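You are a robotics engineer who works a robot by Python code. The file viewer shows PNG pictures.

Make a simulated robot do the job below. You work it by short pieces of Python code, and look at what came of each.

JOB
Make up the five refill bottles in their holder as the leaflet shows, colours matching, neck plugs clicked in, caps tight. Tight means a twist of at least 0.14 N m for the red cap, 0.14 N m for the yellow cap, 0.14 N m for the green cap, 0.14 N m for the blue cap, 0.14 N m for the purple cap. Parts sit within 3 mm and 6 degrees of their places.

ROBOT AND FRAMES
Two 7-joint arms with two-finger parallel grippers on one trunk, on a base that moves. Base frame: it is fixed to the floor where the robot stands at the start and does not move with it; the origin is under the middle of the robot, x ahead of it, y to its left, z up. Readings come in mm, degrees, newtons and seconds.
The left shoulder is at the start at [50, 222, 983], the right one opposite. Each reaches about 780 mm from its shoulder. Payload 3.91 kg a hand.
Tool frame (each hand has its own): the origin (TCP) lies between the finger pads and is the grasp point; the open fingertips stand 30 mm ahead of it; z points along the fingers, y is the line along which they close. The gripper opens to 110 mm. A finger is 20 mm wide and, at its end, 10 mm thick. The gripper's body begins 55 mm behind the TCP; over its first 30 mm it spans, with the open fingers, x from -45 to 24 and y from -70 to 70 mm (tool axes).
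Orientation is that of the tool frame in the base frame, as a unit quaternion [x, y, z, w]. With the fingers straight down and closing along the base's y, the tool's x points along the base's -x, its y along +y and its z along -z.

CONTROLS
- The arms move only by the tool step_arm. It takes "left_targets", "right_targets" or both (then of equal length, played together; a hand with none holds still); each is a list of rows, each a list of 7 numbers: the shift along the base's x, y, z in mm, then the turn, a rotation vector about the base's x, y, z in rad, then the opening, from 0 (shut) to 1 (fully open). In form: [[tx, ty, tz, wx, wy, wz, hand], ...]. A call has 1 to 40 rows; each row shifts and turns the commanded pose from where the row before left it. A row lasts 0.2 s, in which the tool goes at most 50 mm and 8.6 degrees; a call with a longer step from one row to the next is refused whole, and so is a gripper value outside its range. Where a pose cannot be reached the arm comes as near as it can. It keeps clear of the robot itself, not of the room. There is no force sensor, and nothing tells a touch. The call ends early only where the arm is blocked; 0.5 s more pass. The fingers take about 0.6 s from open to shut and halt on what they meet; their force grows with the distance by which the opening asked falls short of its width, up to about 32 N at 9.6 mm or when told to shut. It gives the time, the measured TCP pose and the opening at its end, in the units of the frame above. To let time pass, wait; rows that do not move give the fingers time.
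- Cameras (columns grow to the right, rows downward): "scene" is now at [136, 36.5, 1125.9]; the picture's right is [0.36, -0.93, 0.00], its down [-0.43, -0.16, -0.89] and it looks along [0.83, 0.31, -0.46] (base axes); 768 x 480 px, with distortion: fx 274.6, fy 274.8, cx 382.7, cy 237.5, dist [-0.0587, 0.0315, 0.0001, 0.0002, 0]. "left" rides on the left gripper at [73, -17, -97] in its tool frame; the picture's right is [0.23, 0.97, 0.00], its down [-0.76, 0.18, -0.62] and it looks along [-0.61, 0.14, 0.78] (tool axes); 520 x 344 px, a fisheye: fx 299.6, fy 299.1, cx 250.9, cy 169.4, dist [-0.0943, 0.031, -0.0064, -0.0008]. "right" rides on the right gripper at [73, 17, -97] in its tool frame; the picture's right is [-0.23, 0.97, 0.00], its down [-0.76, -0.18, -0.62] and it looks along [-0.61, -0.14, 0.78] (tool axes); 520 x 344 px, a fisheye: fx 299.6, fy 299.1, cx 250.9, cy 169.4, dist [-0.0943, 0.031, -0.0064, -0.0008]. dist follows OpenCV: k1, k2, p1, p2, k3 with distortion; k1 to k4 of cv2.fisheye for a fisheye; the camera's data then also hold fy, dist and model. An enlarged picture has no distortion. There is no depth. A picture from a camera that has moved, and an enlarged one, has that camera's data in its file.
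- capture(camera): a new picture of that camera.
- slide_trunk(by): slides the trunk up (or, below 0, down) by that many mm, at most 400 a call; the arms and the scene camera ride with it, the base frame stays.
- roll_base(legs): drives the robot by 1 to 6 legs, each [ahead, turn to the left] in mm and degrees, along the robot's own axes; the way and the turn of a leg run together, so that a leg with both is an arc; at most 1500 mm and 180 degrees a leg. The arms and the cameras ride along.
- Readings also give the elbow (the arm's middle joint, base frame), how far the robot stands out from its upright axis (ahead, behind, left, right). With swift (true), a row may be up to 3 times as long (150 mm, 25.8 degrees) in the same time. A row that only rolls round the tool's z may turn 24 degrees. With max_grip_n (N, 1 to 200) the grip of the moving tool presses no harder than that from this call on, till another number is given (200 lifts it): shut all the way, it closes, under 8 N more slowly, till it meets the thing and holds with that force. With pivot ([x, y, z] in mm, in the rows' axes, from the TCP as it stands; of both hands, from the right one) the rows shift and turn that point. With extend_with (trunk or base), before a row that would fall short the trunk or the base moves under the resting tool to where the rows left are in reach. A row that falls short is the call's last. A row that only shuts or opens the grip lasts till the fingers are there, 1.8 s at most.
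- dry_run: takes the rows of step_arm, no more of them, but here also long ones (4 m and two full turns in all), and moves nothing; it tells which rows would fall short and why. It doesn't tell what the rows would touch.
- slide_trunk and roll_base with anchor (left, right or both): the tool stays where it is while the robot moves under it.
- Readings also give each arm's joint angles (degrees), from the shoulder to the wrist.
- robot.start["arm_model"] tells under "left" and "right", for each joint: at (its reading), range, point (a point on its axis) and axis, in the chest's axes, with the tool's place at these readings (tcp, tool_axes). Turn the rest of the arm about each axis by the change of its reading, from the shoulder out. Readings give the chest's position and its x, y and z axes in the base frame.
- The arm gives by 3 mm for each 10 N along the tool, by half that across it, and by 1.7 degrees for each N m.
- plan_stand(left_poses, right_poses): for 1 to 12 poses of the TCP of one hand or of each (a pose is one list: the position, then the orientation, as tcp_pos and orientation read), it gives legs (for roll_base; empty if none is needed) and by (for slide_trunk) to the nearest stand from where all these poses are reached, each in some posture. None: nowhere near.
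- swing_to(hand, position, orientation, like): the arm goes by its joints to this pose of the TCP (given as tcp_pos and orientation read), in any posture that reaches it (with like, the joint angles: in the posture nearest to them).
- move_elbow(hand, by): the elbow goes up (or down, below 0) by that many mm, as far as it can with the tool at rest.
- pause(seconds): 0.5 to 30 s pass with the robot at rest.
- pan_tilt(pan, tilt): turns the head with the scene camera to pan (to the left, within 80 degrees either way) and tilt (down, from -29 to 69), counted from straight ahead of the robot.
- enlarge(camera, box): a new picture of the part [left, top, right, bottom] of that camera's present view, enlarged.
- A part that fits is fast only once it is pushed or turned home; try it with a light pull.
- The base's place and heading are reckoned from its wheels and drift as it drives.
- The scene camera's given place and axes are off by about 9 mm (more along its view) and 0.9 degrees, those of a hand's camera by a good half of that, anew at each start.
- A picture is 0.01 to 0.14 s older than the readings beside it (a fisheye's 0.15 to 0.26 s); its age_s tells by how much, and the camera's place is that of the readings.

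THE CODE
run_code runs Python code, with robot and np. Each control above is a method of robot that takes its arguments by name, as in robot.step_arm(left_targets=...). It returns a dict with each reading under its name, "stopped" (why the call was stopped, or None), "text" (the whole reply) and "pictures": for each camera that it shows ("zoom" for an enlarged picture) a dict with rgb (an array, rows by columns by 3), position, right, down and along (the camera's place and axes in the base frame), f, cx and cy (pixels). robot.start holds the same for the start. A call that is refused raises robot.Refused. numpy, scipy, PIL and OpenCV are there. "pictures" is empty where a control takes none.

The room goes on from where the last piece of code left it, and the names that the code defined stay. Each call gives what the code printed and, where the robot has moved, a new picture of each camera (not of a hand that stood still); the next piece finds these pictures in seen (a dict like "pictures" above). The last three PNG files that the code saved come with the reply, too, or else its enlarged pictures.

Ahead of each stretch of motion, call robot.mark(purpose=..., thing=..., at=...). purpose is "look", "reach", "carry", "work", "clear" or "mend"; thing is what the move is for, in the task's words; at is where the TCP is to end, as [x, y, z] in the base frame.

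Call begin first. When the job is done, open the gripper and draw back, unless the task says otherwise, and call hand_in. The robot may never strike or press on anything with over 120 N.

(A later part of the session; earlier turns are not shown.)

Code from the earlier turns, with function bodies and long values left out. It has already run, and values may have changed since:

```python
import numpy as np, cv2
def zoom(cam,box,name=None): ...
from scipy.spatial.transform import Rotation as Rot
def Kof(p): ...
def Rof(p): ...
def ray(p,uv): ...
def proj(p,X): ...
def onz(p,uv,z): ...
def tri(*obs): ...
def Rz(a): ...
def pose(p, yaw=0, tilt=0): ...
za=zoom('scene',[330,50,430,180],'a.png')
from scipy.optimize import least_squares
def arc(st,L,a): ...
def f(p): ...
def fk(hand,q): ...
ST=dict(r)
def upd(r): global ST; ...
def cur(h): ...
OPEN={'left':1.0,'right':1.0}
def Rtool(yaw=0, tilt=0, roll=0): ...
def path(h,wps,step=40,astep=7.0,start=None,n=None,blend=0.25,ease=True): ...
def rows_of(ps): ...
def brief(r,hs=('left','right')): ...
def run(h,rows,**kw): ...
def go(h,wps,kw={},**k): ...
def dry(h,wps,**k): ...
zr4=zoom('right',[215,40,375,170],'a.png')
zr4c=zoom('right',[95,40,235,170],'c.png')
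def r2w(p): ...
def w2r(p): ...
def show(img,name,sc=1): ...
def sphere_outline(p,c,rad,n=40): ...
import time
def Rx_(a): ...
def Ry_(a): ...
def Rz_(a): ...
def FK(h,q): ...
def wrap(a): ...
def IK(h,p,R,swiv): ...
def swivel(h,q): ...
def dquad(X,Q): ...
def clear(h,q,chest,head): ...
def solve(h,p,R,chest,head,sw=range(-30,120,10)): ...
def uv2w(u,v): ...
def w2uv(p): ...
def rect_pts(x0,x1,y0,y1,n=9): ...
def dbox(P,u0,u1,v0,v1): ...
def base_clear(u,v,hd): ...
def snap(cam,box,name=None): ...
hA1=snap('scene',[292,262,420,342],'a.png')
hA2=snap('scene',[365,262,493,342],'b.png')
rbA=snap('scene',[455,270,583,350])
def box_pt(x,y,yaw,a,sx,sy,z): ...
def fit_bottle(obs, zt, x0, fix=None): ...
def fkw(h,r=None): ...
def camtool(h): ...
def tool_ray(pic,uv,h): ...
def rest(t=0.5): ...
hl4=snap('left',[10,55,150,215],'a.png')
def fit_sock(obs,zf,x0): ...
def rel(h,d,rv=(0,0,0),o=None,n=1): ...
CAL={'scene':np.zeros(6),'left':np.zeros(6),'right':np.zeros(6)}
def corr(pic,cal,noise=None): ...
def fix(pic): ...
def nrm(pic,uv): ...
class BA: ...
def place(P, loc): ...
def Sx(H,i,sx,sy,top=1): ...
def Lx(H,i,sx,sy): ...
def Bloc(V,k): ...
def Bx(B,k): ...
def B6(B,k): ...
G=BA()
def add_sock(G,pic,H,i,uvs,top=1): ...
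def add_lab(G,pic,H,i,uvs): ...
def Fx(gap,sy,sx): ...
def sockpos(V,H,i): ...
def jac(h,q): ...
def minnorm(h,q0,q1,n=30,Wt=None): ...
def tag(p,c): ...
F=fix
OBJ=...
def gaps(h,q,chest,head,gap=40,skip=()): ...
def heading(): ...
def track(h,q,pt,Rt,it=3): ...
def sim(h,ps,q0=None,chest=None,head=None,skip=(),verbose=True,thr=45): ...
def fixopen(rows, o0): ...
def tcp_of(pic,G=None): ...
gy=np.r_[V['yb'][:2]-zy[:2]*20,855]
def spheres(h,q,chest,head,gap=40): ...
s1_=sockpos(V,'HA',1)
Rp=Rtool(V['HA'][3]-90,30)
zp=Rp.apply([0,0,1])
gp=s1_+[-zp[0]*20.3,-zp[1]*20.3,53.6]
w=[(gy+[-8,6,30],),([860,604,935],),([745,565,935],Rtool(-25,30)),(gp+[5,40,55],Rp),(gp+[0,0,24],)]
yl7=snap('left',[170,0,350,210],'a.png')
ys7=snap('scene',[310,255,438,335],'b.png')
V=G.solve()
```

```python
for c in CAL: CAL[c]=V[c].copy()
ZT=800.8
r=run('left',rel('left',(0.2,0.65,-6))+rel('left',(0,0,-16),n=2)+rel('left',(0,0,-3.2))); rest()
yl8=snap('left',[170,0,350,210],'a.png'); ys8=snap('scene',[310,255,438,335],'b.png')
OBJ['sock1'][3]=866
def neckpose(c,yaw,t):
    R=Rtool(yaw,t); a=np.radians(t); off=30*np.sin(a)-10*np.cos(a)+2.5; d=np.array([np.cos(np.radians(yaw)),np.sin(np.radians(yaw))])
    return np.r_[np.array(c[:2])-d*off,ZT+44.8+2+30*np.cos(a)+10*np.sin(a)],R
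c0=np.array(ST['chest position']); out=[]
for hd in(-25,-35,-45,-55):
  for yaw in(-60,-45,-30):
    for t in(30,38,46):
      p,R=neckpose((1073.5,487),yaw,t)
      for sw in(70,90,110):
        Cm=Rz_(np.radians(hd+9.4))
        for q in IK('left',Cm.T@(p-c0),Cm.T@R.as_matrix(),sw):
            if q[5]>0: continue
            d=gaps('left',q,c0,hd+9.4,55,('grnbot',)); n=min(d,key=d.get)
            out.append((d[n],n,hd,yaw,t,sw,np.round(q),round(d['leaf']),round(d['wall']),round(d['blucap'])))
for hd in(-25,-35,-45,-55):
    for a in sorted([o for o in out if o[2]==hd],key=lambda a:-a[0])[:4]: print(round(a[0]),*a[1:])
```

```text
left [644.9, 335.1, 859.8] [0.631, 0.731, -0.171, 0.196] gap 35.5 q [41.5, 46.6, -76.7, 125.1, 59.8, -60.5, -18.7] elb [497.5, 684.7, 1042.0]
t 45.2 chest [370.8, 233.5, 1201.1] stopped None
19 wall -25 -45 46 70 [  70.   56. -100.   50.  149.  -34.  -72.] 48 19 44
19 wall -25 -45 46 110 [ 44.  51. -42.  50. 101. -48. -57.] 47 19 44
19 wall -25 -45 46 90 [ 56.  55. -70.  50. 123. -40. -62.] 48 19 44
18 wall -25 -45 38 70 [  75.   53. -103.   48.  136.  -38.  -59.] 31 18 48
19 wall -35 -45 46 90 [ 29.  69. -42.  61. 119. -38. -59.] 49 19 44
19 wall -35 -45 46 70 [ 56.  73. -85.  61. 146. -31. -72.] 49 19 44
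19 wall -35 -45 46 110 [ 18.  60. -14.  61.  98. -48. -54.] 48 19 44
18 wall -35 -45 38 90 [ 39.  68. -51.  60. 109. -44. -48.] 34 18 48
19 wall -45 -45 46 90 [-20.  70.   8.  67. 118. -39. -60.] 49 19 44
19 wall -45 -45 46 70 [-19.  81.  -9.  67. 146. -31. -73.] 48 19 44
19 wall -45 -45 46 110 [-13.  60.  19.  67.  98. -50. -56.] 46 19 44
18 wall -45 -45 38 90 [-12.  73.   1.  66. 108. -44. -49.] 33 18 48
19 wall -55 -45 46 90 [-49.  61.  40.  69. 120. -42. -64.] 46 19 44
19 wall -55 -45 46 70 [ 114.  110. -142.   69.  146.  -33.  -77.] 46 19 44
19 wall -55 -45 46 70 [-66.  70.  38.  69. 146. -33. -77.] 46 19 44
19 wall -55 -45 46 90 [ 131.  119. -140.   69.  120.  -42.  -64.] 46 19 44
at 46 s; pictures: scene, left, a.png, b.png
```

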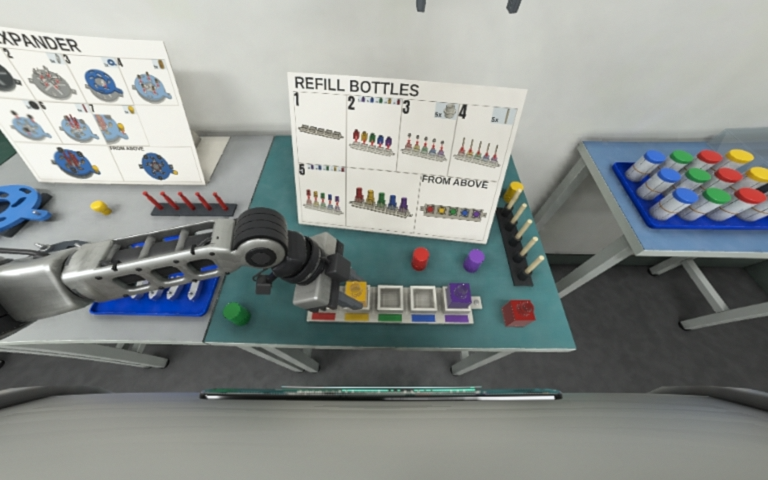

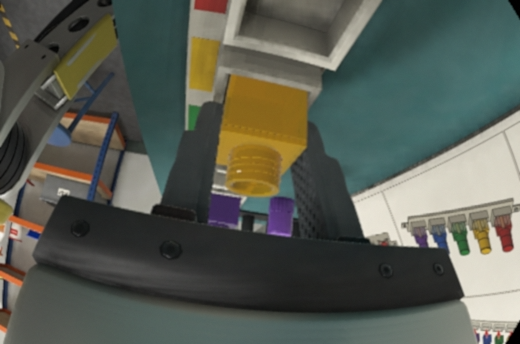

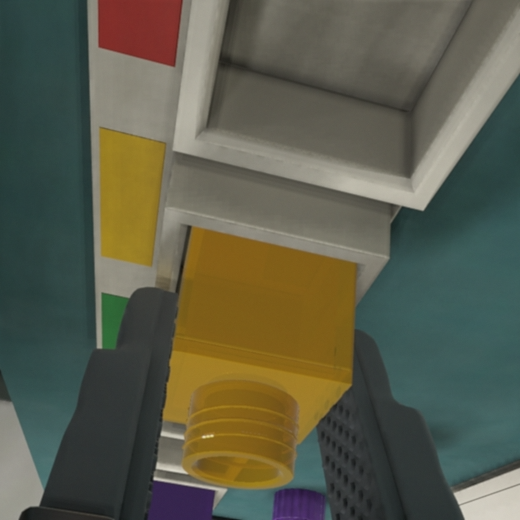

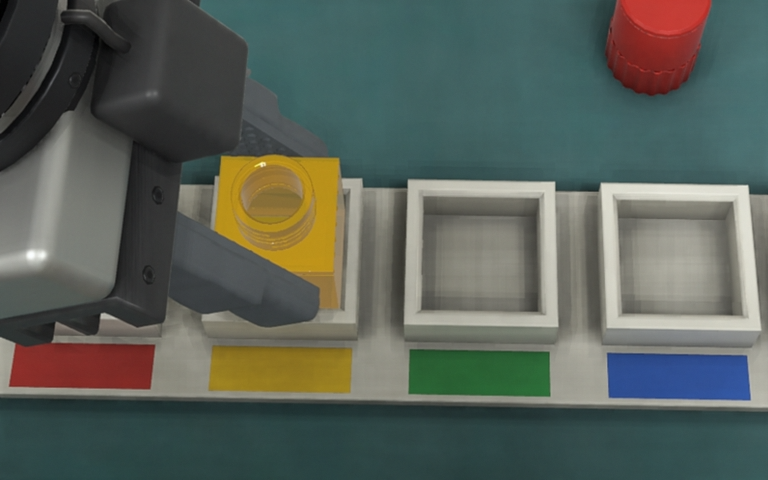

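```python
def turned(p,R,a,c=None):
    c=np.r_[ST['robot x, y, heading'][:2],0] if c is None else c
    return c+Rz(a).apply(np.array(p,float)-c),Rz(a)*R
pk,Rk=turned([850,625,965],Rtool(-30,44),30)
p,R=cur('left')
w=[(p+[-3,20,50],None,0.5),([640,520,965],Rtool(-50,35)),(pk,Rk)]
q,*_=sim('left',path('left',w),skip=('sock1',))
pg,Rg=neckpose((1073.5,487),-45,44); zg=Rg.apply([0,0,1]); print(pg,pk)
w2=[([975,600,945],Rtool(-40,44)),(pg-zg*70,Rg),(pg,)]
OPEN_=OPEN['left']; OPEN['left']=0.45
sim('left',path('left',w2,start=turned(pk,Rk,-30)),q0=q,head=heading()-30,skip=('grnbot',)); OPEN['left']=OPEN_
# red bottle
obs=[(F(rbA),(1,1,1),(328,180)),(F(rbA),(1,-1,1),(446,180)),(F(rbA),(-1,-1,1),(480,297)),(F(rbA),(-1,1,1),(357,298)),(F(rbA),(-1,1,0),(300,335)),(F(rbA),(-1,-1,0),(414,335)),(F(rbA),(1,1,0),(276,224)),(F(rbA),'neck',(427,223))]
vr,e=fit_bottle(obs,ZT,[660,30,10,36,45,60],fix=(36,44.8,60)); print(vr,e)
s0_=sockpos(V,'HA',0)
for yw in (0,90):
    wr=[([780,130,1170],Rtool(9+yw*.3),0.62),(np.r_[vr[:2],945],Rtool(vr[2]+yw)),(np.r_[vr[:2],856],),(np.r_[vr[:2],940],),(s0_+[0,0,135],Rtool(8.5+yw)),(s0_+[0,0,55],)]
    sim('right',path('right',wr),skip=('redbot','sock0'))
```

```text
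rows 15 end q [ 62. 117. -95. 109. 135. -20. -54.] swiv 61 margins [106.  30.  52.   5.  29.  51. 118.] err 0.0 {'sock0': (32, 0), 'sock2': (39, 0)}
[1062.08  498.42  876.13] [589.94 812.17 965.  ]
rows 9 end q [ 62.  65. -87.  56. 137. -34. -64.] swiv 75 margins [103.  31.  53.  36.  27.  80. 108.] err 0.0 {'leaf': (37, 5), 'wall': (21, 8)}
[662.24  29.07   9.26  36.    45.    60.  ] 0.7201304073717141
rows 29 end q [  77.   -7. -107.   93. -104.   76.  -75.] swiv 89 margins [54. 16. 28. -0. 43. 10. 33.] err 0.0 {'sock1': (-17, 27), 'sock4': (35, 13)}
rows 31 end q [  74.   -6. -105.   93. -107.   78. -166.] swiv 93 margins [ 56.  17.  33.  -0.  42.  10. -28.] err 0.0 {'wick0': (36, 15), 'sock1': (37, 30), 'sock4': (44, 21)}
at 46 s; pictures: none, as the robot has not moved
```

```python
Rr=Rtool(vr[2],-12); zr_=Rr.apply([0,0,1]); gr=np.r_[vr[:2]-zr_[:2]*20,ZT+24+31.5]
Rp=Rtool(V['HA'][3]-90,-12); zp=Rp.apply([0,0,1]); gp=s0_+[-zp[0]*20,-zp[1]*20,55.5]
wr=[([770,120,1160],Rtool(9,-3),0.6),(gr+[5,5,150],Rr),(gr+[0,0,70],)]
wr2=[(gr,),(gr+[0,8,50],),(gr+[-5,70,95],Rtool(-12,-12)),(gp+[4,-25,88],Rp),(gp+[0,0,55],),(gp+[0,0,24],),(gp,)]
sim('right',path('right',wr+wr2),skip=('redbot','sock0')); dry('right',wr+wr2)
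p,R=cur('left')
robot.mark(purpose='clear',thing='yellow bottle',at=list(map(float,pk)))
r=run('left',rel('left',(0,0,0),o=0.46))
w=[(p+[-3,20,50],),([640,520,965],Rtool(-50,35)),(pk,Rk)]
r=go('left',w,step=45)
```

```text
rows 32 end q [  75.    2. -107.  102. -112.   65.   16.] swiv 90 margins [55. 25. 32.  8. 52. 10. 33.] err 0.0 {'sock1': (32, 31), 'sock4': (29, 15)}
right hand would fall short: row 29, 30, 31, 32 (row 29: the arm would meet the other arm; short by 14.0 mm and 3.0 degrees; the last pose is in reach with the trunk moved by -150.0 mm; with extend_with the robot looks for a place from which the rows are in reach)
left [644.5, 337.2, 858.4] [0.632, 0.732, -0.168, 0.192] gap 50.6 q [41.6, 46.4, -76.9, 125.1, 59.5, -61.0, -18.5] elb [502.6, 682.8, 1041.0]
t 46.3 chest [371.3, 233.5, 1200.9] stopped None
left [589.5, 811.3, 966.6] [-0.003, 0.927, 0.002, 0.374] gap 50.6 q [63.1, 117.5, -95.9, 109.3, 133.5, -19.9, -53.0] elb [230.8, 714.4, 1254.5]
t 49.8 chest [372.0, 233.5, 1202.8] stopped None
at 50 s; pictures: scene, left
```

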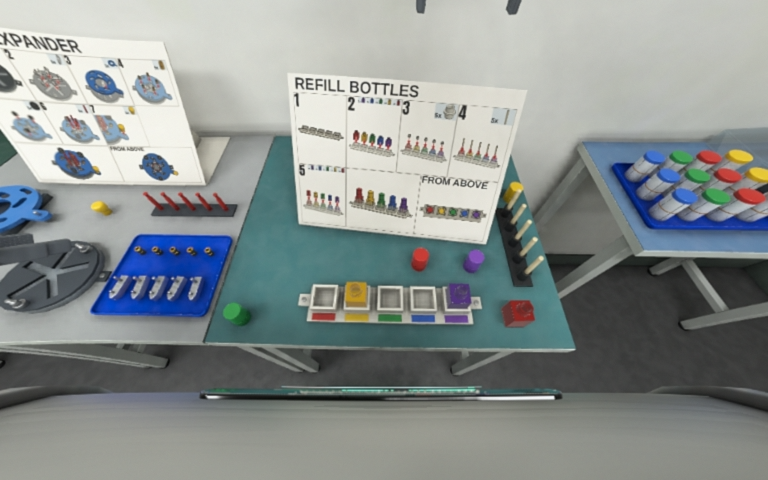

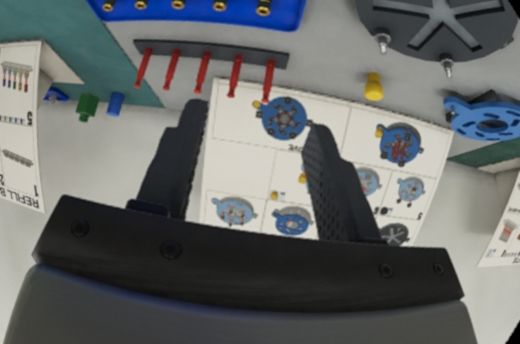

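```python
t=dry('right',wr+wr2)
assert 'every row' in t
robot.mark(purpose='reach',thing='red bottle',at=list(map(float,gr)))
wr[0]=(wr[0][0],wr[0][1],0.6)
rows=rows_of(path('right',wr,step=45))
for r_ in rows: r_[6]=0.6
r=run('right',rows); rest()
rr1=snap('right',[190,20,330,160],'a.png')
rr2=snap('right',[140,100,228,188],'b.png')
rr3=snap('right',[290,70,378,158],'c.png')
```

```text
every row is in reach
right [666.9, 28.5, 924.7] [-0.081, 0.991, -0.01, -0.106] gap 65.7 q [88.1, 70.2, -110.3, 133.9, -94.9, 80.0, -116.5] elb [619.9, -227.4, 1196.3]
t 52.8 chest [373.0, 232.9, 1203.2] stopped None
at 53 s; pictures: scene, right, a.png, b.png, c.png
```

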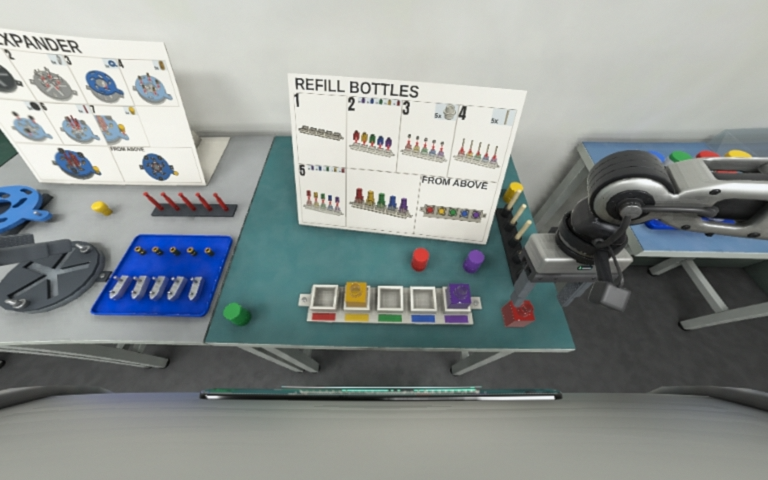

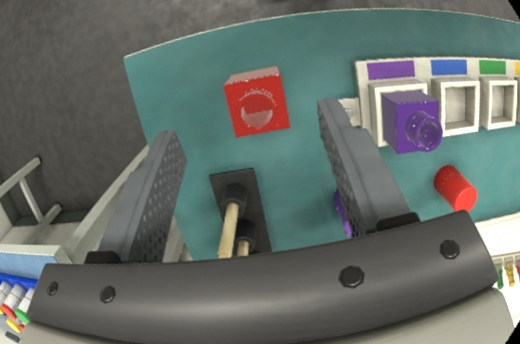

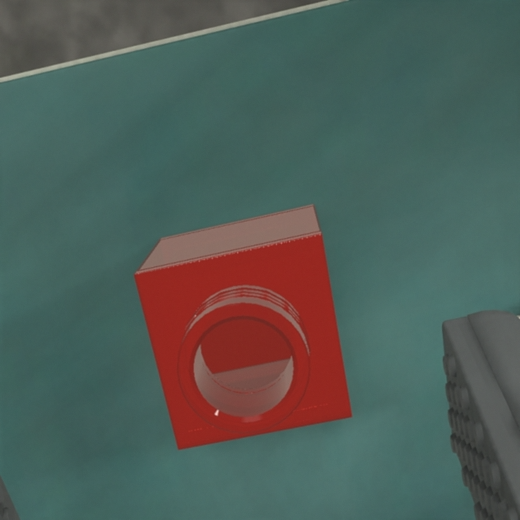

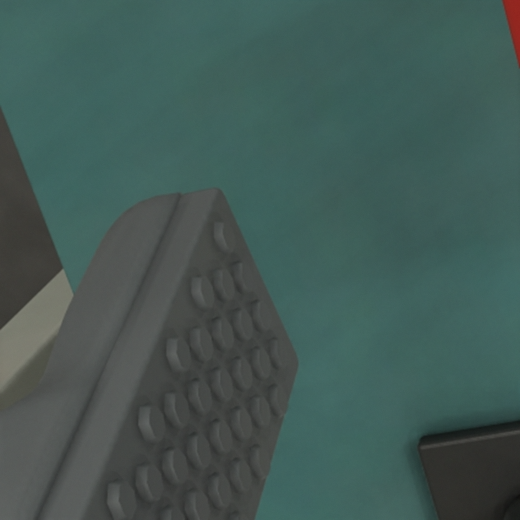

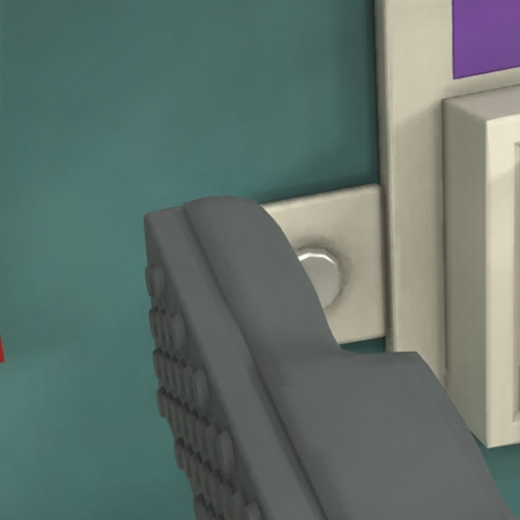

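```python
rr4=snap('right',[360,40,520,170],'a.png')
rr5=snap('right',[195,160,295,260],'b.png')
```

```text
at 53 s; pictures: a.png, b.png
```

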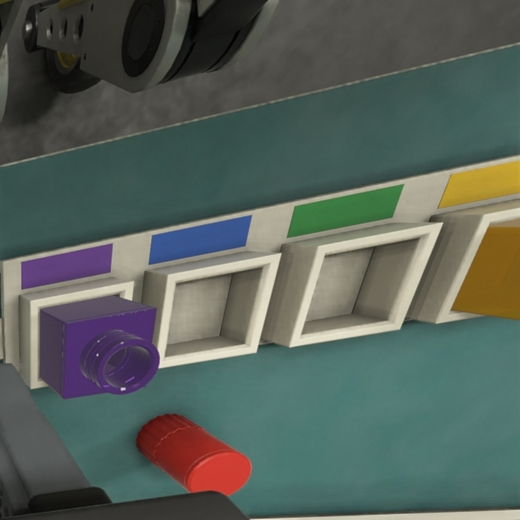

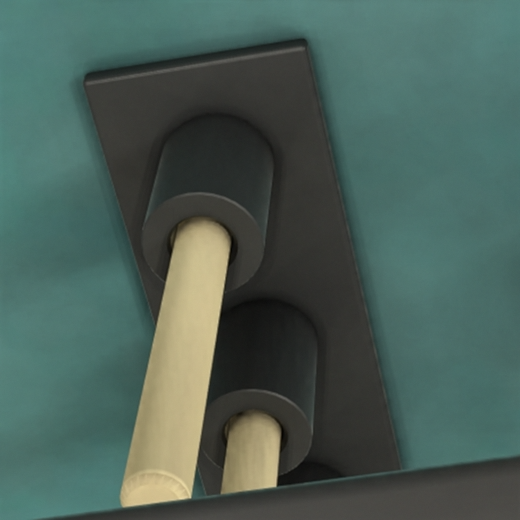

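```python
G.par('rb',vr[:3],50)
for k,uv in [((-1,-1,1),(135,275)),((-1,1,1),(322,235)),((1,1,1),(352,417)),((1,-1,1),(178,449)),((-1,-1,0),(162,237)),((-1,1,0),(313,204)),('neck',(244,368))]: G.add(rr1,Bx('rb',k),uv)
for k,uv in [((1,1,1),(328,180)),((1,-1,1),(446,180)),((-1,-1,1),(480,297)),((-1,1,1),(357,298)),((-1,1,0),(300,335)),((-1,-1,0),(414,335)),((1,1,0),(276,224)),('neck',(427,223))]: G.add(rbA,Bx('rb',k),uv)
G.add(rr2,Fx(65.7,-1,1),(219,188),tool=True,sig=3);G.add(rr2,Fx(65.7,-1,-1),(299,364),tool=True,sig=6);G.add(rr3,Fx(65.7,1,1),(145,212),tool=True,sig=3)
G.add(zr4c,Fx(110.2,-1,1),(208,400),tool=True,sig=3);G.add(zr4,Fx(110.2,1,1),(451,239),tool=True,sig=3)
add_sock(G,rr4,'HA',3,[(257,352),None,(163,277),(281,252)]); add_sock(G,rr4,'HA',2,[(400,330),(290,347),(318,247),(442,222)]); add_sock(G,rr4,'HA',4,[None,(30,389),(29,300),(134,281)])
add_lab(G,rr4,'HA',4,[(112,273),(21,290),(21,262),(113,244)]); add_lab(G,rr4,'HA',3,[(245,246),(149,265),(151,235),(252,215)]); add_lab(G,rr4,'HA',2,[(392,217),(286,238),(294,206),(404,183)])
add_sock(G,rr3,'HA',4,[None,(486,448),(486,121),None]); add_lab(G,rr3,'HA',4,[None,(454,80),None,None])
t0=time.time(); V=G.solve(); print(time.time()-t0)
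for c in CAL: CAL[c]=V[c].copy()
```

```text
scene [  1.14  -3.44 -21.39   0.07  -0.01  -0.15] +- [1.9  1.93 1.46 0.19 0.17 0.11]
left [-3.17 -0.04 -1.01  0.06 -0.02  0.23] +- [0.39 0.47 0.98 0.13 0.12 0.12]
right [ 1.34 -2.53  7.03  0.04  0.04 -0.16] +- [0.55 0.66 1.1  0.25 0.2  0.14]
hd [ 61.79  47.24  17.67 -39.92 -26.04  43.88] +- [0.14 0.15 0.3  0.18 0.17 0.21]
bd [35.85 44.65 59.81] +- [0.14 0.28 0.35]
zt [801.9] +- [0.96]
HA [654.2  264.83 807.16   8.47] +- [0.45 0.6  0.87 0.1 ]
pb1 [695.92 537.43  18.71] +- [0.68 0.79 0.3 ]
pb2 [734.6  456.83  12.09] +- [0.6  0.78 0.32]
held [672.62 151.38 842.78   0.06  -0.18   9.16] +- [0.58 0.74 1.17 0.36 0.33 0.39]
fing [1.02 9.77] +- [0.31 0.24]
held2 [672.46 141.94 829.34   0.19  -0.29   8.28] +- [0.63 0.76 1.32 0.41 0.38 0.53]
yb [960.65 582.23  -8.39] +- [1.15 0.64 0.42]
held3 [644.88 325.28 831.85  -0.02   0.35   8.49] +- [0.56 0.76 0.93 0.55 0.4  0.6 ]
rb [661.18  30.66   9.03] +- [0.61 0.76 0.38]
rms 0.615594683163782 [('(79, 431)', np.float64(4.1)), ('(403, 260)', np.float64(2.2)), ('(268, 402)', np.float64(1.7)), ('(381, 258)', np.float64(1.5)), ('(272, 287)', np.float64(1.5)), ('(266, 279)', np.float64(1.4))]
14.656868934631348
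at 53 s; pictures: none, as the robot has not moved
```

```python
ZT=float(V['zt'][0])
Rr=Rtool(V['rb'][2],-12); zr_=Rr.apply([0,0,1]); gr=np.r_[V['rb'][:2]-zr_[:2]*20,ZT+23.5+31.5]
st=tcp_of(rr1,G)
r=run('right',rows_of(path('right',[(gr+[0,0,35],Rr),(gr,)],start=st,step=30))); rest()
rr6=snap('right',[175,50,345,220],'a.png')
img=rr6['rgb'].copy()
def draw(img,pic,pts,col=(0,255,0),r=2):
    for uv in np.atleast_2d(proj(fix(pic),np.array(pts))):
        if np.all(np.abs(uv)<5000): cv2.circle(img,(int(round(uv[0]*16)),int(round(uv[1]*16))),r*16,col,-1,cv2.LINE_AA,4)
    return img
BK=[(sx,sy,t) for sx in(-1,1) for sy in(-1,1) for t in(0,1)]+['neck']
show(draw(img,rr6,[Bx('rb',k)(V) for k in BK]),'a.png')
```

```text
right [665.9, 30.2, 857.1] [-0.078, 0.991, -0.008, -0.107] gap 65.7 q [79.7, 65.2, -116.0, 127.4, -104.5, 70.4, -115.0] elb [635.3, -215.6, 1169.6]
t 54.4 chest [372.9, 232.8, 1203.5] stopped None
at 55 s; pictures: scene, right, a.png
```

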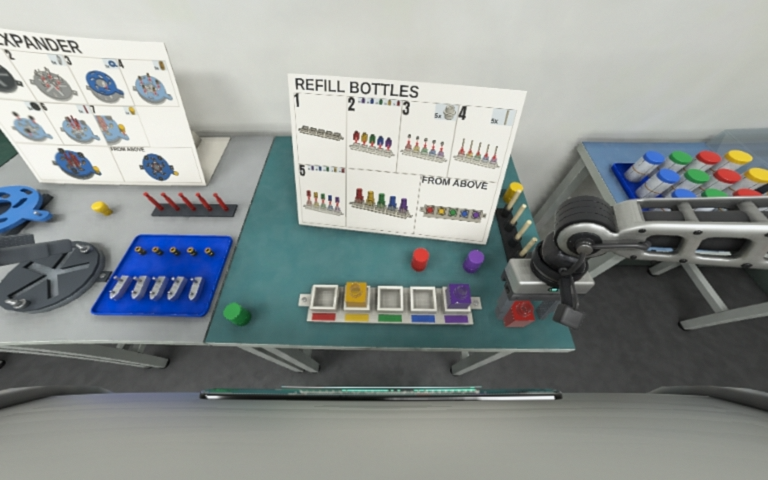

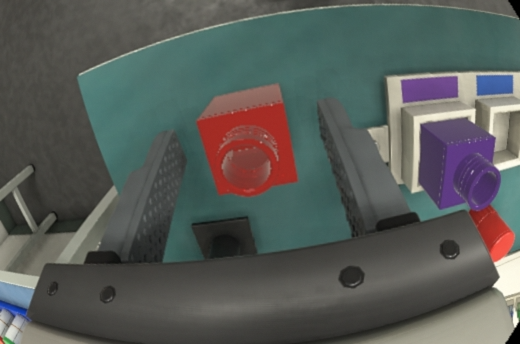

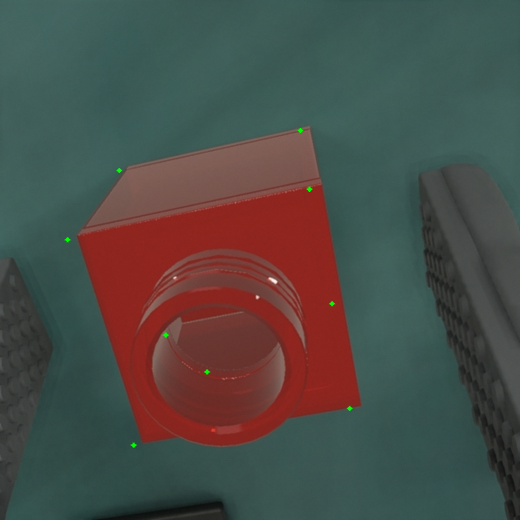

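```python
def pnp(obs,x0,tiltsig=1e-3,prior=None):
    """obs: (fixed pic, local point, uv). Solves x,y,z,rx,ry,yaw"""
    def W(v,loc): return v[:3]+Rot.from_rotvec(np.radians([v[3],v[4],0])).apply(Rz_(np.radians(v[5]))@loc)
    def f(v):
        e=[]
        for p,loc,uv in obs:
            X=W(v,np.array(loc,float)); e+=list((proj(p,X)-uv)*np.linalg.norm(X-p['position'])/p['f']/0.25)
        return np.r_[e,v[3:5]/tiltsig,[] if prior is None else (v-x0)/prior]
    s=least_squares(f,np.array(x0,float)); return s.x,round(float(np.abs(s.fun[:2*len(obs)]).max()*0.25),2)
def bl(k): return Bloc(V,k)
o6=[((-1,-1,1),(78,235)),((-1,1,1),(321,185)),((1,1,1),(361,405)),((1,-1,1),(143,444)),((-1,-1,0),(129,167)),((-1,1,0),(311,127)),('neck',(218,366))]
v,e=pnp([(F(rr6),bl(k),uv) for k,uv in o6],[661,30,ZT,0,0,9]); st=tcp_of(rr6); loc=st[1].inv().apply(v[:3]+[0,0,36]-st[0]); print(v,e,loc)
dy=st[1].apply([0,loc[1],0])
r=run('right',rel('right',dy)+rel('right',(0,0,0),o=0.0),max_grip_n=22)
s0_=sockpos(V,'HA',0); gp=s0_+[-zp[0]*20,-zp[1]*20,55]
robot.mark(purpose='carry',thing='red bottle',at=list(map(float,gp)))
w=[(gr+[0,8,50],),(gr+[-5,70,95],Rtool(-12,-12)),(gp+[4,-25,88],Rp),(gp+[0,0,55],),(gp+[0,0,24],)]
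r=go('right',w,step=45); rest(); del OBJ['redbot']
rr7=snap('right',[160,0,350,210],'a.png')
rs7=snap('scene',[275,255,403,335],'b.png')
```

```text
[660.63  32.48 802.16   0.    -0.     8.95] 0.3 [-1.31  0.82 20.37]
right [665.6, 31.5, 857.3] [-0.078, 0.991, -0.009, -0.106] gap 35.1 q [79.7, 64.9, -115.8, 127.5, -104.6, 70.5, -114.6] elb [636.1, -215.3, 1167.8]
t 56.9 chest [372.9, 232.8, 1203.5] stopped None
right [636.8, 384.7, 884.4] [0.649, 0.754, 0.066, -0.077] gap 35.1 q [77.5, 1.2, -105.0, 103.0, -109.4, 67.2, 16.9] elb [739.0, 84.0, 1134.8]
t 60.9 chest [370.7, 234.0, 1205.7] stopped None
at 61 s; pictures: scene, right, a.png, b.png
```

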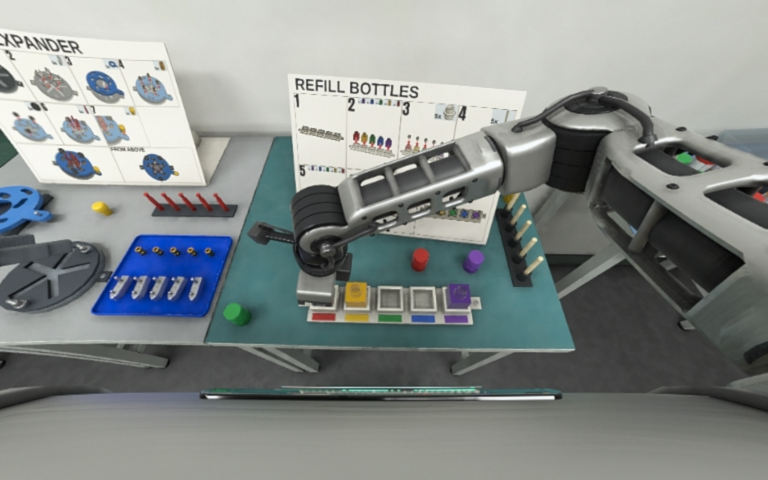

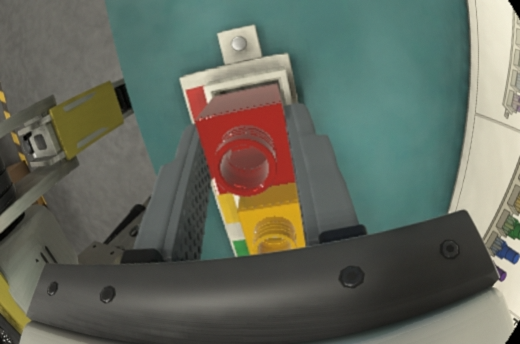

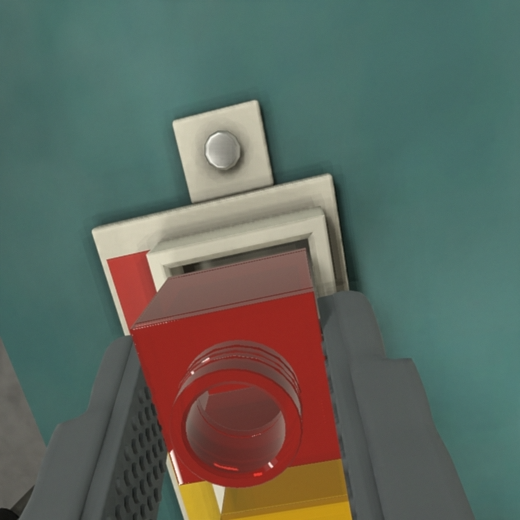

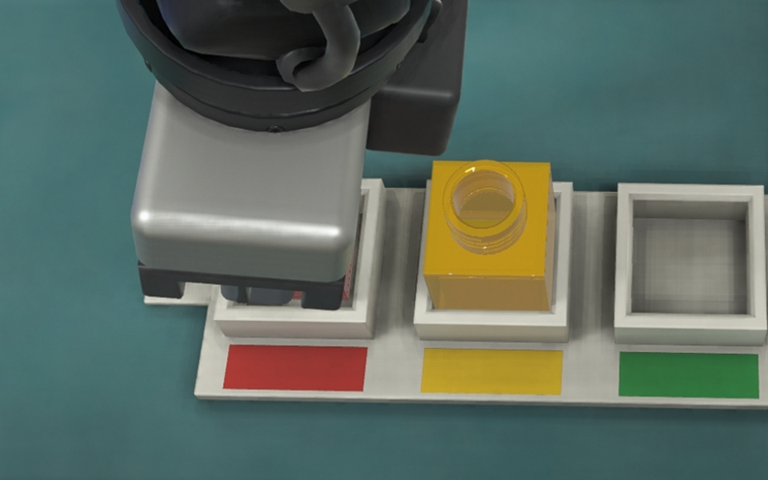

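```python
rr8=snap('right',[175,20,305,135],'a.png')
```

```text
at 61 s; pictures: a.png
```

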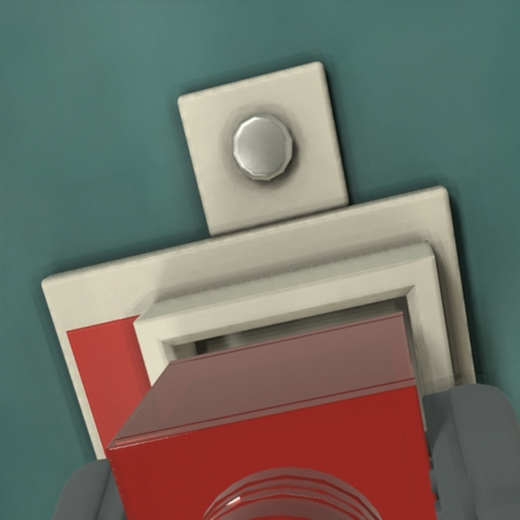

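```python
KONST={k:V[k].copy() for k in ('scene','left','right','hd','bd','zt','fing')}
class LBA(BA):
    def unpack(s,x):
        V=dict(KONST); V.update(BA.unpack(s,x)); return V
def Px(H,sx,sy): return lambda V: place(V[H],[V['pl'][0 if sx<0 else 1],sy*V['pl'][2],0])
L=LBA(); L.par('H',V['HA'],[1,1,0.7,.15]); L.par('pl',[-43,28,152],10)
L.add(hA1,Px('H',-1,1),(91,352)); L.add(hA2,Px('H',-1,-1),(646,369)); L.add(hA1,Px('H',1,1),(124,142)); L.add(rs7,Px('H',-1,1),(194,394))
L.add(hl4,Px('H',-1,1),(131,175)); L.add(hl4,Px('H',1,1),(433,239))
add_sock(L,hA1,'H',0,[(131,132),(279,135),(266,279),(110,276)]); add_sock(L,hA2,'H',4,[(461,146),(609,149),(631,293),(476,290)]); add_sock(L,hl4,'H',0,[(377,303),None,None,(164,254)]); add_lab(L,hl4,'H',0,[None,None,None,(148,210)])
add_lab(L,rs7,'H',0,[(229,345),(367,347),(364,391),(223,388)])
L.add(rr8,Px('H',-1,1),(41,283)); L.add(rr8,Px('H',1,1),(446,189))
add_sock(L,rr8,'H',0,[(434,255),None,None,(135,320)]); add_sock(L,rr8,'H',0,[(428,240),None,None,None],0); add_lab(L,rr8,'H',0,[None,None,None,(66,331)])
L.par('held',[636,386,831,0,0,8.5],[50,50,50,.5,.5,10])
for k,uv in [((-1,1,0),(170,362)),((1,1,0),(402,311)),((-1,1,1),(107,450)),((1,1,1),(417,385))]: L.add(rr8,B6('held',k),uv)
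L.add(rr7,B6('held','neck'),(236,428))
W=L.solve(); KONST['pl']=W['pl'].copy()
print('delta',sockpos(W,'H',0)-W['held'][:3],W['H'][3]-W['held'][5])
```

```text
H [654.63 265.76 806.89   8.47] +- [0.5  0.57 0.52 0.09]
pl [-41.73  27.94 154.34] +- [0.31 0.37 0.25]
held [636.   387.67 830.14  -0.35   0.02   8.62] +- [0.56 0.65 1.15 0.32 0.29 0.45]
rms 1.0362178264561035 [('(433, 239)', np.float64(4.7)), ('(377, 303)', np.float64(1.6)), ('(266, 279)', np.float64(1.4)), ('(164, 254)', np.float64(1.1)), ('(135, 320)', np.float64(1.1)), ('(131, 132)', np.float64(1.0))]
delta [  0.43   0.33 -23.25] -0.15346146977426045
at 61 s; pictures: none, as the robot has not moved
```

```python
r=run('right',rel('right',(0.4,0.3,-5))+rel('right',(0,0,-16),n=2)+rel('right',(0,0,-2.8))); rest()
rr9=snap('right',[175,20,305,135],'a.png'); OBJ['sock0'][3]=867
show(zr4c['rgb'][260:360,210:340],'b.png',5); show(za['rgb'][40:150,300:400],'c.png',5)
```

```text
right [638.0, 384.9, 864.1] [0.648, 0.755, 0.067, -0.078] gap 35.1 q [75.2, 1.0, -106.9, 100.8, -111.6, 65.2, 16.1] elb [738.0, 84.7, 1124.4]
t 62.6 chest [370.5, 233.7, 1205.9] stopped None
at 63 s; pictures: scene, right, a.png, b.png, c.png
```

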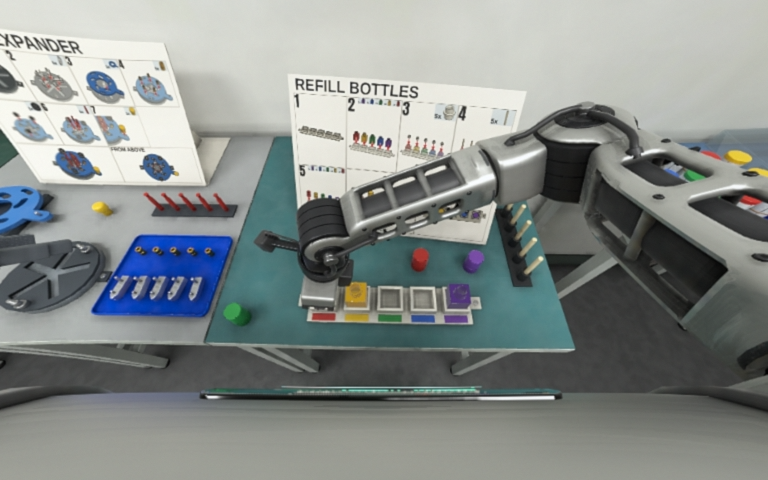

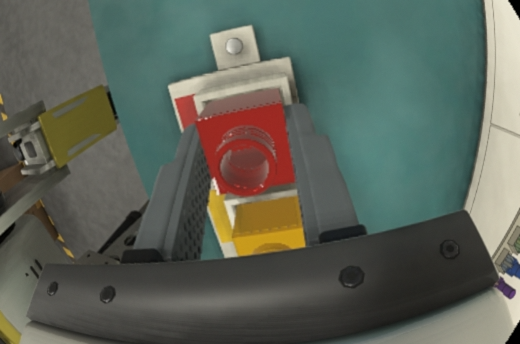

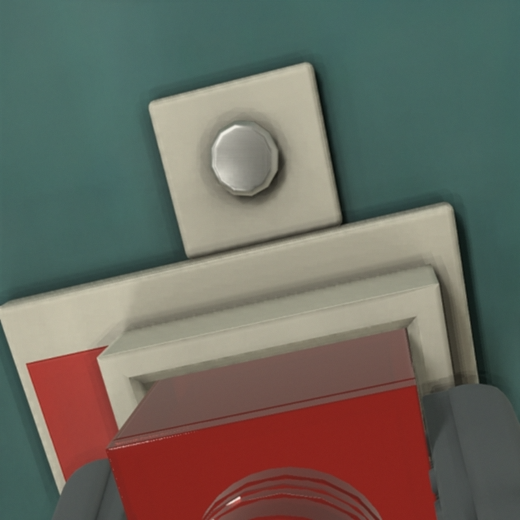

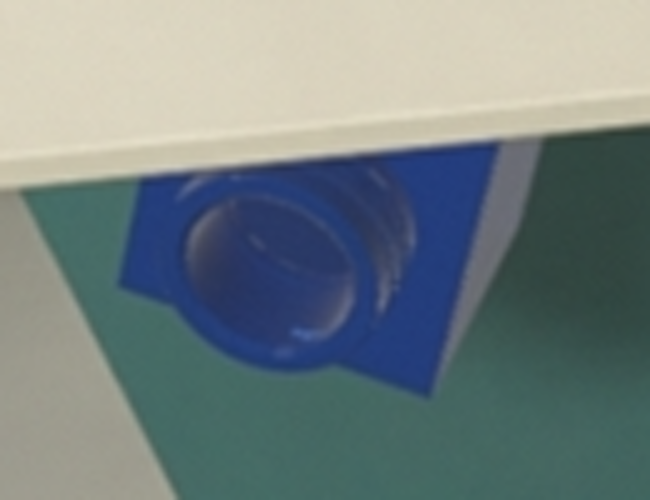

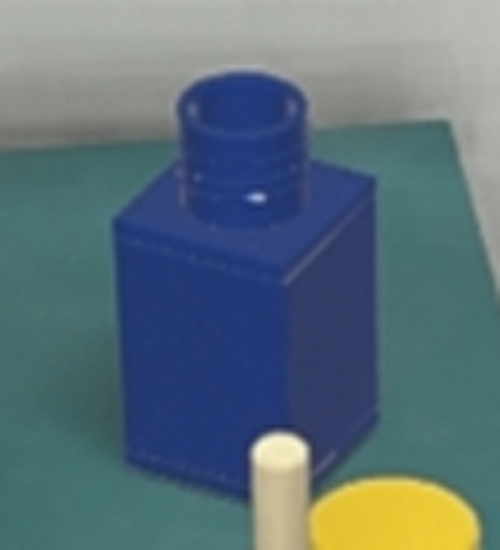

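```python
L=LBA(); L.par('H',W['H'],[2,2,2,.2])
L.add(rr9,Px('H',1,1),(452,205)); add_sock(L,rr9,'H',0,[(438,281),None,None,(97,358)]); add_lab(L,rr9,'H',0,[None,None,None,(26,365)]); add_sock(L,rr9,'H',0,[(433,266),None,None,None],0)
L.par('held',[636,386,807,0,0,8.5],[50,50,50,.3,.3,10])
for k,uv in [((-1,1,1),(107,450)),((1,1,1),(417,385))]: L.add(rr9,B6('held',k),uv)
W2=L.solve(False); print('depth left',W2['held'][:3]-sockpos(W2,'H',0))
P=onz(F(zr4c),[(210+118/5,260+288/5),(210+432/5,260+400/5)],ZT+44.7); nk=onz(F(zr4c),(210+268/5,260+272/5),ZT+59.8); d=P[1]-P[0]; print(P,nk,np.degrees(np.arctan2(d[1],d[0]))-90,np.linalg.norm(d))
bb=nk[:2]; byaw=np.degrees(np.arctan2(d[1],d[0]))-90
def bodypose(c,yaw,t,z0):
    R=Rtool(yaw,t); z=R.apply([0,0,1]); a=np.radians(abs(t))
    return np.r_[np.array(c[:2])-z[:2]*20,z0+23.5+30*np.cos(a)+10*np.sin(a)],R
p,R=cur('right'); OPEN_=OPEN['right']; OPEN['right']=0.58
for t in(25,33,40):
  for hd in(0,12):
    gb,Rb=bodypose(bb,byaw,t,ZT); zb_=Rb.apply([0,0,1])
    pk,Rk=turned([760,-70,985],Rtool(20,t),-hd)
    q,*_=sim('right',path('right',[(p+[0,0,60],),([690,150,975],Rtool(-30,5)),(pk,Rk)]),skip=('sock0',),verbose=False)
    gp,Rp=bodypose(sockpos(V,'HA',3),98.5,t,807)
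    w=[([930,-45,965],Rb),(gb-zb_*75,),(gb,),(gb+[-5,-5,45],),([940,-50,965],),([780,0,965],Rtool(60,t)),(gp+[0,-10,85],Rp),(gp,)]
    print(t,hd,end=' '); sim('right',path('right',w,start=turned(pk,Rk,hd)),q0=q,head=heading()+hd,skip=('blubot','sock3'))
OPEN['right']=OPEN_
```

```text
depth left [0.51 0.42 1.39]
[[1077.48   19.16  846.6 ]
 [1094.06   51.02  846.6 ]] [1069.51   43.01  861.7 ] -27.496584000802756 35.91518383467479
25 0 rows 40 end q [  84.   45. -124.  128. -121.   38. -177.] swiv 74 margins [ 62.  45.  23.   7.  43.  49. -22.] err 0.0 {'leaf': (-40, 13), 'strut': (6, 11), 'redcap': (14, 39), 'wick1': (44, 32), 'sock2': (39, 39), 'sock4': (25, 39)}
25 12 rows 40 end q [  84.   60. -130.  136. -134.   38. -166.] swiv 71 margins [ 59.  20.  17.  -2.  30.  45. -27.] err 0.0 {'leaf': (-38, 13), 'strut': (6, 11), 'redcap': (14, 39), 'wick1': (44, 32), 'sock2': (39, 39), 'sock4': (25, 39)}
33 0 rows 40 end q [  84.   49. -128.  127. -120.   27. -183.] swiv 71 margins [ 61.  40.  18.   7.  34.  49. -30.] err 0.0 {'leaf': (-43, 12), 'strut': (-2, 11), 'redcap': (14, 39), 'sock2': (40, 39), 'sock4': (21, 39)}
33 12 rows 40 end q [  82.   65. -131.  134. -136.   28. -171.] swiv 69 margins [ 56.  15.  13.  -2.  28.  45. -36.] err 0.0 {'leaf': (-43, 12), 'strut': (-2, 11), 'redcap': (14, 39), 'sock2': (40, 39), 'sock4': (21, 39)}
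40 0 rows 40 end q [  85.   51. -132.  125. -115.   17. -191.] swiv 67 margins [ 58.  36.  11.   6.  22.  48. -40.] err 0.0 {'leaf': (-43, 13), 'strut': (-6, 11), 'redcap': (14, 39), 'sock2': (40, 39), 'sock4': (18, 39)}
40 12 rows 40 end q [  79.   69. -131.  132. -134.   18. -179.] swiv 66 margins [ 50.  12.   7.  -0.  19.  45. -46.] err 0.0 {'leaf': (-43, 13), 'strut': (-6, 11), 'redcap': (14, 39), 'sock2': (40, 39), 'sock4': (18, 39)}
at 63 s; pictures: none, as the robot has not moved
```

```python
byaw=62.5; OBJ['blubot'][:2]=list(bb)
p,R=cur('right'); OPEN_=OPEN['right']; OPEN['right']=0.58
OBJ['sock2'][3]=867
for t in(15,22):
  for hd in(20,28):
    gb,Rb=bodypose(bb,byaw,t,ZT); zb_=Rb.apply([0,0,1])
    pk,Rk=turned([740,-40,975],Rtool(45,t),-hd)
    print(t,hd,pk,end=' ')
    q,*_=sim('right',path('right',[(p+[0,0,60],),([670,120,965],Rtool(-30,0)),(pk,Rk)]),skip=('sock0',))
    gp,Rp=bodypose(sockpos(V,'HA',3),-81.5,t,807)
    w=[([950,-25,960],Rb),(gb-zb_*75,),(gb,),(gb+[-5,-8,45],),([990,-20,960],),([860,-20,970],Rtool(45,t)),([745,60,960],Rtool(-10,t)),(gp+[4,-25,88],Rp),(gp+[0,0,60],),(gp,)]
    print('    ',end=' '); sim('right',path('right',w,start=turned(pk,Rk,hd)),q0=q,head=heading()+hd,skip=('blubot','sock3'))
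OPEN['right']=OPEN_; OBJ['sock2'][3]=824
```

```text
15 20 [ 624.25 -149.83  975.  ] rows 19 end q [  99.  136. -106.  141.  -99.   74. -190.] swiv 92 margins [ 67.  11.  28.  -9.  53.  35. -18.] err 0.0 {'sock1': (34, 0), 'sock2': (43, 4)}
     rows 40 end q [  82.   35. -121.  130. -111.   81.   31.] swiv 79 margins [ 62.  13.  18.  -9.  40.  26. -61.] err 0.0 {'redcap': (13, 39), 'wick0': (41, 25), 'wick1': (43, 24), 'wick4': (42, 6), 'sock2': (28, 39), 'sock4': (37, 39)}
15 28 [ 568.47 -181.39  975.  ] rows 19 end q [  93.  151. -103.  141.  -96.   71. -198.] swiv 88 margins [ 68.  -4.  27. -13.  50.  33. -26.] err 0.0 {'sock1': (34, 0), 'sock2': (43, 4)}
     rows 40 end q [  87.   41. -129.  136. -114.   76.   39.] swiv 73 margins [ 58.  -2.   9. -14.  36.  22. -60.] err 0.0 {'redcap': (13, 39), 'wick0': (41, 25), 'wick1': (43, 24), 'wick4': (42, 6), 'sock2': (28, 39), 'sock4': (37, 39)}
22 20 [ 624.25 -149.83  975.  ] rows 19 end q [  96.  141. -106.  141.  -97.   64. -196.] swiv 90 margins [ 67.   6.  27. -11.  48.  36. -24.] err 0.0 {'sock1': (34, 0), 'sock2': (44, 4)}
     rows 40 end q [  82.   30. -120.  126. -106.   86.   31.] swiv 79 margins [ 61.   8.  12. -11.  28.  21. -68.] err 0.0 {'redcap': (14, 39), 'wick0': (41, 25), 'wick1': (43, 24), 'wick4': (42, 6), 'sock1': (37, 39), 'sock2': (24, 39), 'sock4': (37, 38)}
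22 28 [ 568.47 -181.39  975.  ] rows 19 end q [  90.  156. -104.  141.  -92.   60. -205.] swiv 84 margins [ 68.  -9.  26. -15.  45.  34. -33.] err 0.0 {'sock1': (34, 0), 'sock2': (43, 4)}
     rows 40 end q [  88.   34. -130.  131. -105.   78.   40.] swiv 70 margins [ 49.  -6.  -6. -16.  23.  17. -69.] err 0.0 {'redcap': (14, 39), 'wick0': (41, 25), 'wick1': (43, 24), 'wick4': (42, 6), 'sock1': (37, 39), 'sock2': (24, 39), 'sock4': (37, 38)}
at 63 s; pictures: none, as the robot has not moved
```

```python
p,R=cur('right'); OPEN_=OPEN['right']; OPEN['right']=0.58
OBJ['sock2'][3]=867
for t in(15,22):
  for hd in(20,):
   for pyaw in(-81.5,8.5):
    gb,Rb=bodypose(bb,byaw-180,-t,ZT); zb_=Rb.apply([0,0,1])
    pk,Rk=np.array([735,-50,965]),Rtool(-110,-5)
    print(t,hd,pyaw,end=' ')
    q,*_=sim('right',path('right',[(p+[0,0,60],),([705,150,945],Rtool(-90,-5)),(pk,Rk)]),skip=('sock0',))
    gp,Rp=bodypose(sockpos(V,'HA',3),pyaw,-t,807)
    w=[([940,-25,960],Rb),(gb-zb_*75,),(gb,),(gb+[-5,-8,45],),([990,-25,965],),([880,-10,975],),([790,90,960],Rtool((pyaw-117)/2,-t)),(gp+[25,-5,85],Rp),(gp+[0,0,60],),(gp,)]
    print('    ',end=' '); sim('right',path('right',w,start=turned(pk,Rk,hd)),q0=q,head=heading()+hd,skip=('blubot','sock3'))
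OPEN['right']=OPEN_; OBJ['sock2'][3]=824
```

```text
15 20 -81.5 rows 15 end q [  95.   89. -107.  128.  -95.   76.  -21.] swiv 85 margins [ 75.  24.  39.  10.  53.  39. 151.] err 0.0 {'wick0': (38, 11), 'wick1': (41, 12), 'sock1': (34, 3), 'sock2': (37, 4)}
     rows 28 end q [  76.   64. -122.  141. -136.   55.   19.] swiv 77 margins [ 71.  43.  25.  -4.  28.  39. 122.] err 0.0 {'leaf': (10, 1), 'redcap': (13, 27), 'wick3': (41, 3), 'wick4': (39, 5), 'sock2': (34, 26), 'sock4': (31, 27)}
15 20 8.5 rows 15 end q [  95.   89. -107.  128.  -95.   76.  -21.] swiv 85 margins [ 75.  24.  39.  10.  53.  39. 151.] err 0.0 {'wick0': (38, 11), 'wick1': (41, 12), 'sock1': (34, 3), 'sock2': (37, 4)}
     rows 39 end q [  81.   52. -118.  128. -101.   64.  -83.] swiv 77 margins [71. 43. 29. 11. 63. 39. 85.] err 0.0 {'leaf': (11, 1), 'wick3': (41, 3), 'wick4': (39, 5), 'sock2': (-17, 37), 'sock4': (-13, 38)}
22 20 -81.5 rows 15 end q [  95.   89. -107.  128.  -95.   76.  -21.] swiv 85 margins [ 75.  24.  39.  10.  53.  39. 151.] err 0.0 {'wick0': (38, 11), 'wick1': (41, 12), 'sock1': (34, 3), 'sock2': (37, 4)}
     rows 28 end q [  77.   70. -125.  141. -140.   45.   17.] swiv 73 margins [ 70.  39.  22.  -4.  24.  39. 115.] err 0.0 {'leaf': (9, 1), 'redcap': (14, 27), 'wick3': (41, 3), 'wick4': (39, 5), 'sock2': (34, 26), 'sock4': (27, 27)}
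22 20 8.5 rows 15 end q [  95.   89. -107.  128.  -95.   76.  -21.] swiv 85 margins [ 75.  24.  39.  10.  53.  39. 151.] err 0.0 {'wick0': (38, 11), 'wick1': (41, 12), 'sock1': (34, 3), 'sock2': (37, 4)}
     rows 39 end q [  83.   52. -119.  123.  -90.   63.  -92.] swiv 75 margins [70. 39. 28. 16. 69. 39. 78.] err 0.0 {'leaf': (9, 1), 'wick3': (41, 3), 'wick4': (39, 5), 'sock2': (-17, 37), 'sock4': (-13, 38)}
at 63 s; pictures: none, as the robot has not moved
```

```python
p,R=cur('right'); pk,Rk=np.array([735,-50,965]),Rtool(-110,-5)
robot.mark(purpose='clear',thing='red bottle',at=list(map(float,pk)))
r=run('right',rel('right',(0,0,0),o=0.58))
r=go('right',[(p+[0,0,60],),([705,150,945],Rtool(-90,-5)),(pk,Rk)],step=45); rest()
bA1=snap('scene',[292,262,420,342],'a.png'); bA2=snap('scene',[365,262,493,342],'b.png')
```

```text
right [636.9, 385.7, 862.2] [0.648, 0.755, 0.067, -0.078] gap 63.3 q [75.0, 0.9, -107.1, 100.7, -111.9, 65.0, 16.1] elb [736.4, 85.3, 1121.0]
t 63.7 chest [370.6, 233.9, 1205.7] stopped None
right [735.1, -51.1, 965.1] [0.819, 0.572, 0.037, -0.026] gap 63.3 q [92.3, 90.1, -103.1, 128.6, -94.8, 76.7, -21.8] elb [526.3, -265.6, 1200.3]
t 66.7 chest [371.0, 234.2, 1202.4] stopped None
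at 67 s; pictures: scene, right, a.png, b.png
```

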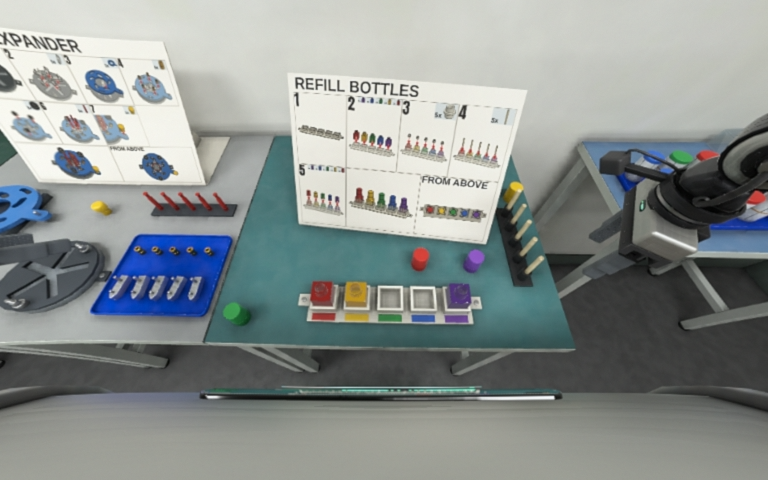

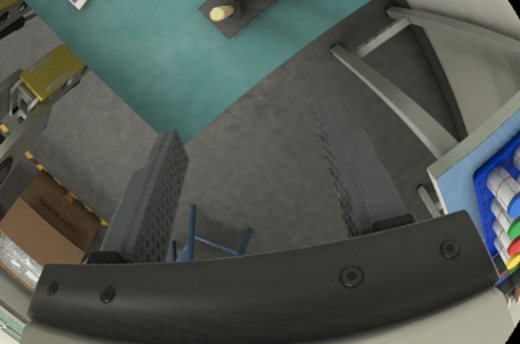

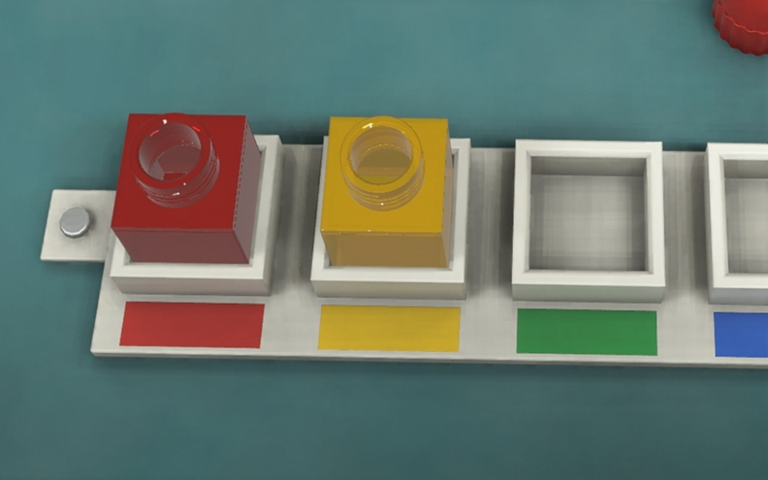

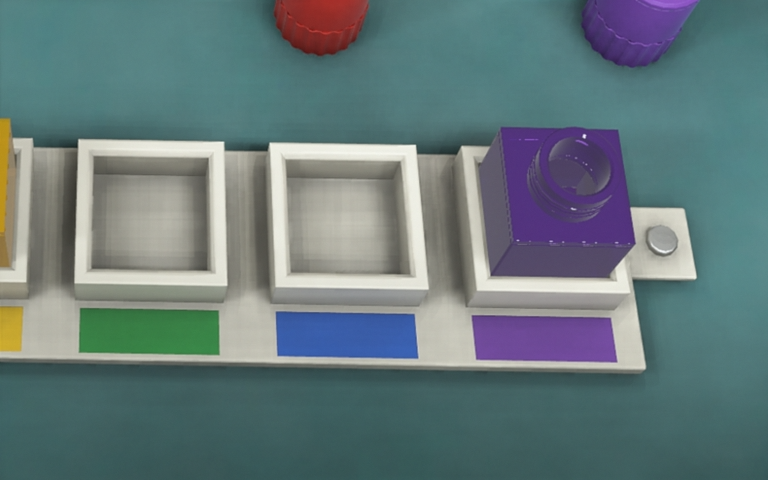

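```python
H0=V['HA'].copy(); print(H0)
robot.mark(purpose='reach',thing='green bottle',at=[850,625,965])
r=upd(robot.roll_base(legs=[[0,-30]])); print(r['robot x, y, heading'],r['stands out']); brief(r); rest()
gs1=snap('scene',[225,265,425,390],'a.png')
```

```text
[654.2  264.83 807.16   8.47]
[370.0, 233.0, -20.9] [383.0, 293.0, 607.0, 582.0]
left [853.3, 621.8, 968.0] [0.242, 0.895, -0.098, 0.362] gap 50.6 q [63.0, 117.5, -95.8, 109.3, 133.3, -19.9, -52.9] elb [495.7, 716.5, 1255.8]
right [541.4, -195.8, 963.7] [0.94, 0.338, 0.044, -0.015] gap 63.3 q [92.2, 89.9, -103.0, 128.7, -94.9, 76.8, -21.6] elb [252.3, -275.8, 1201.4]
t 69.3 chest [371.1, 234.3, 1202.4] stopped None
at 70 s; pictures: scene, right, left, a.png
```

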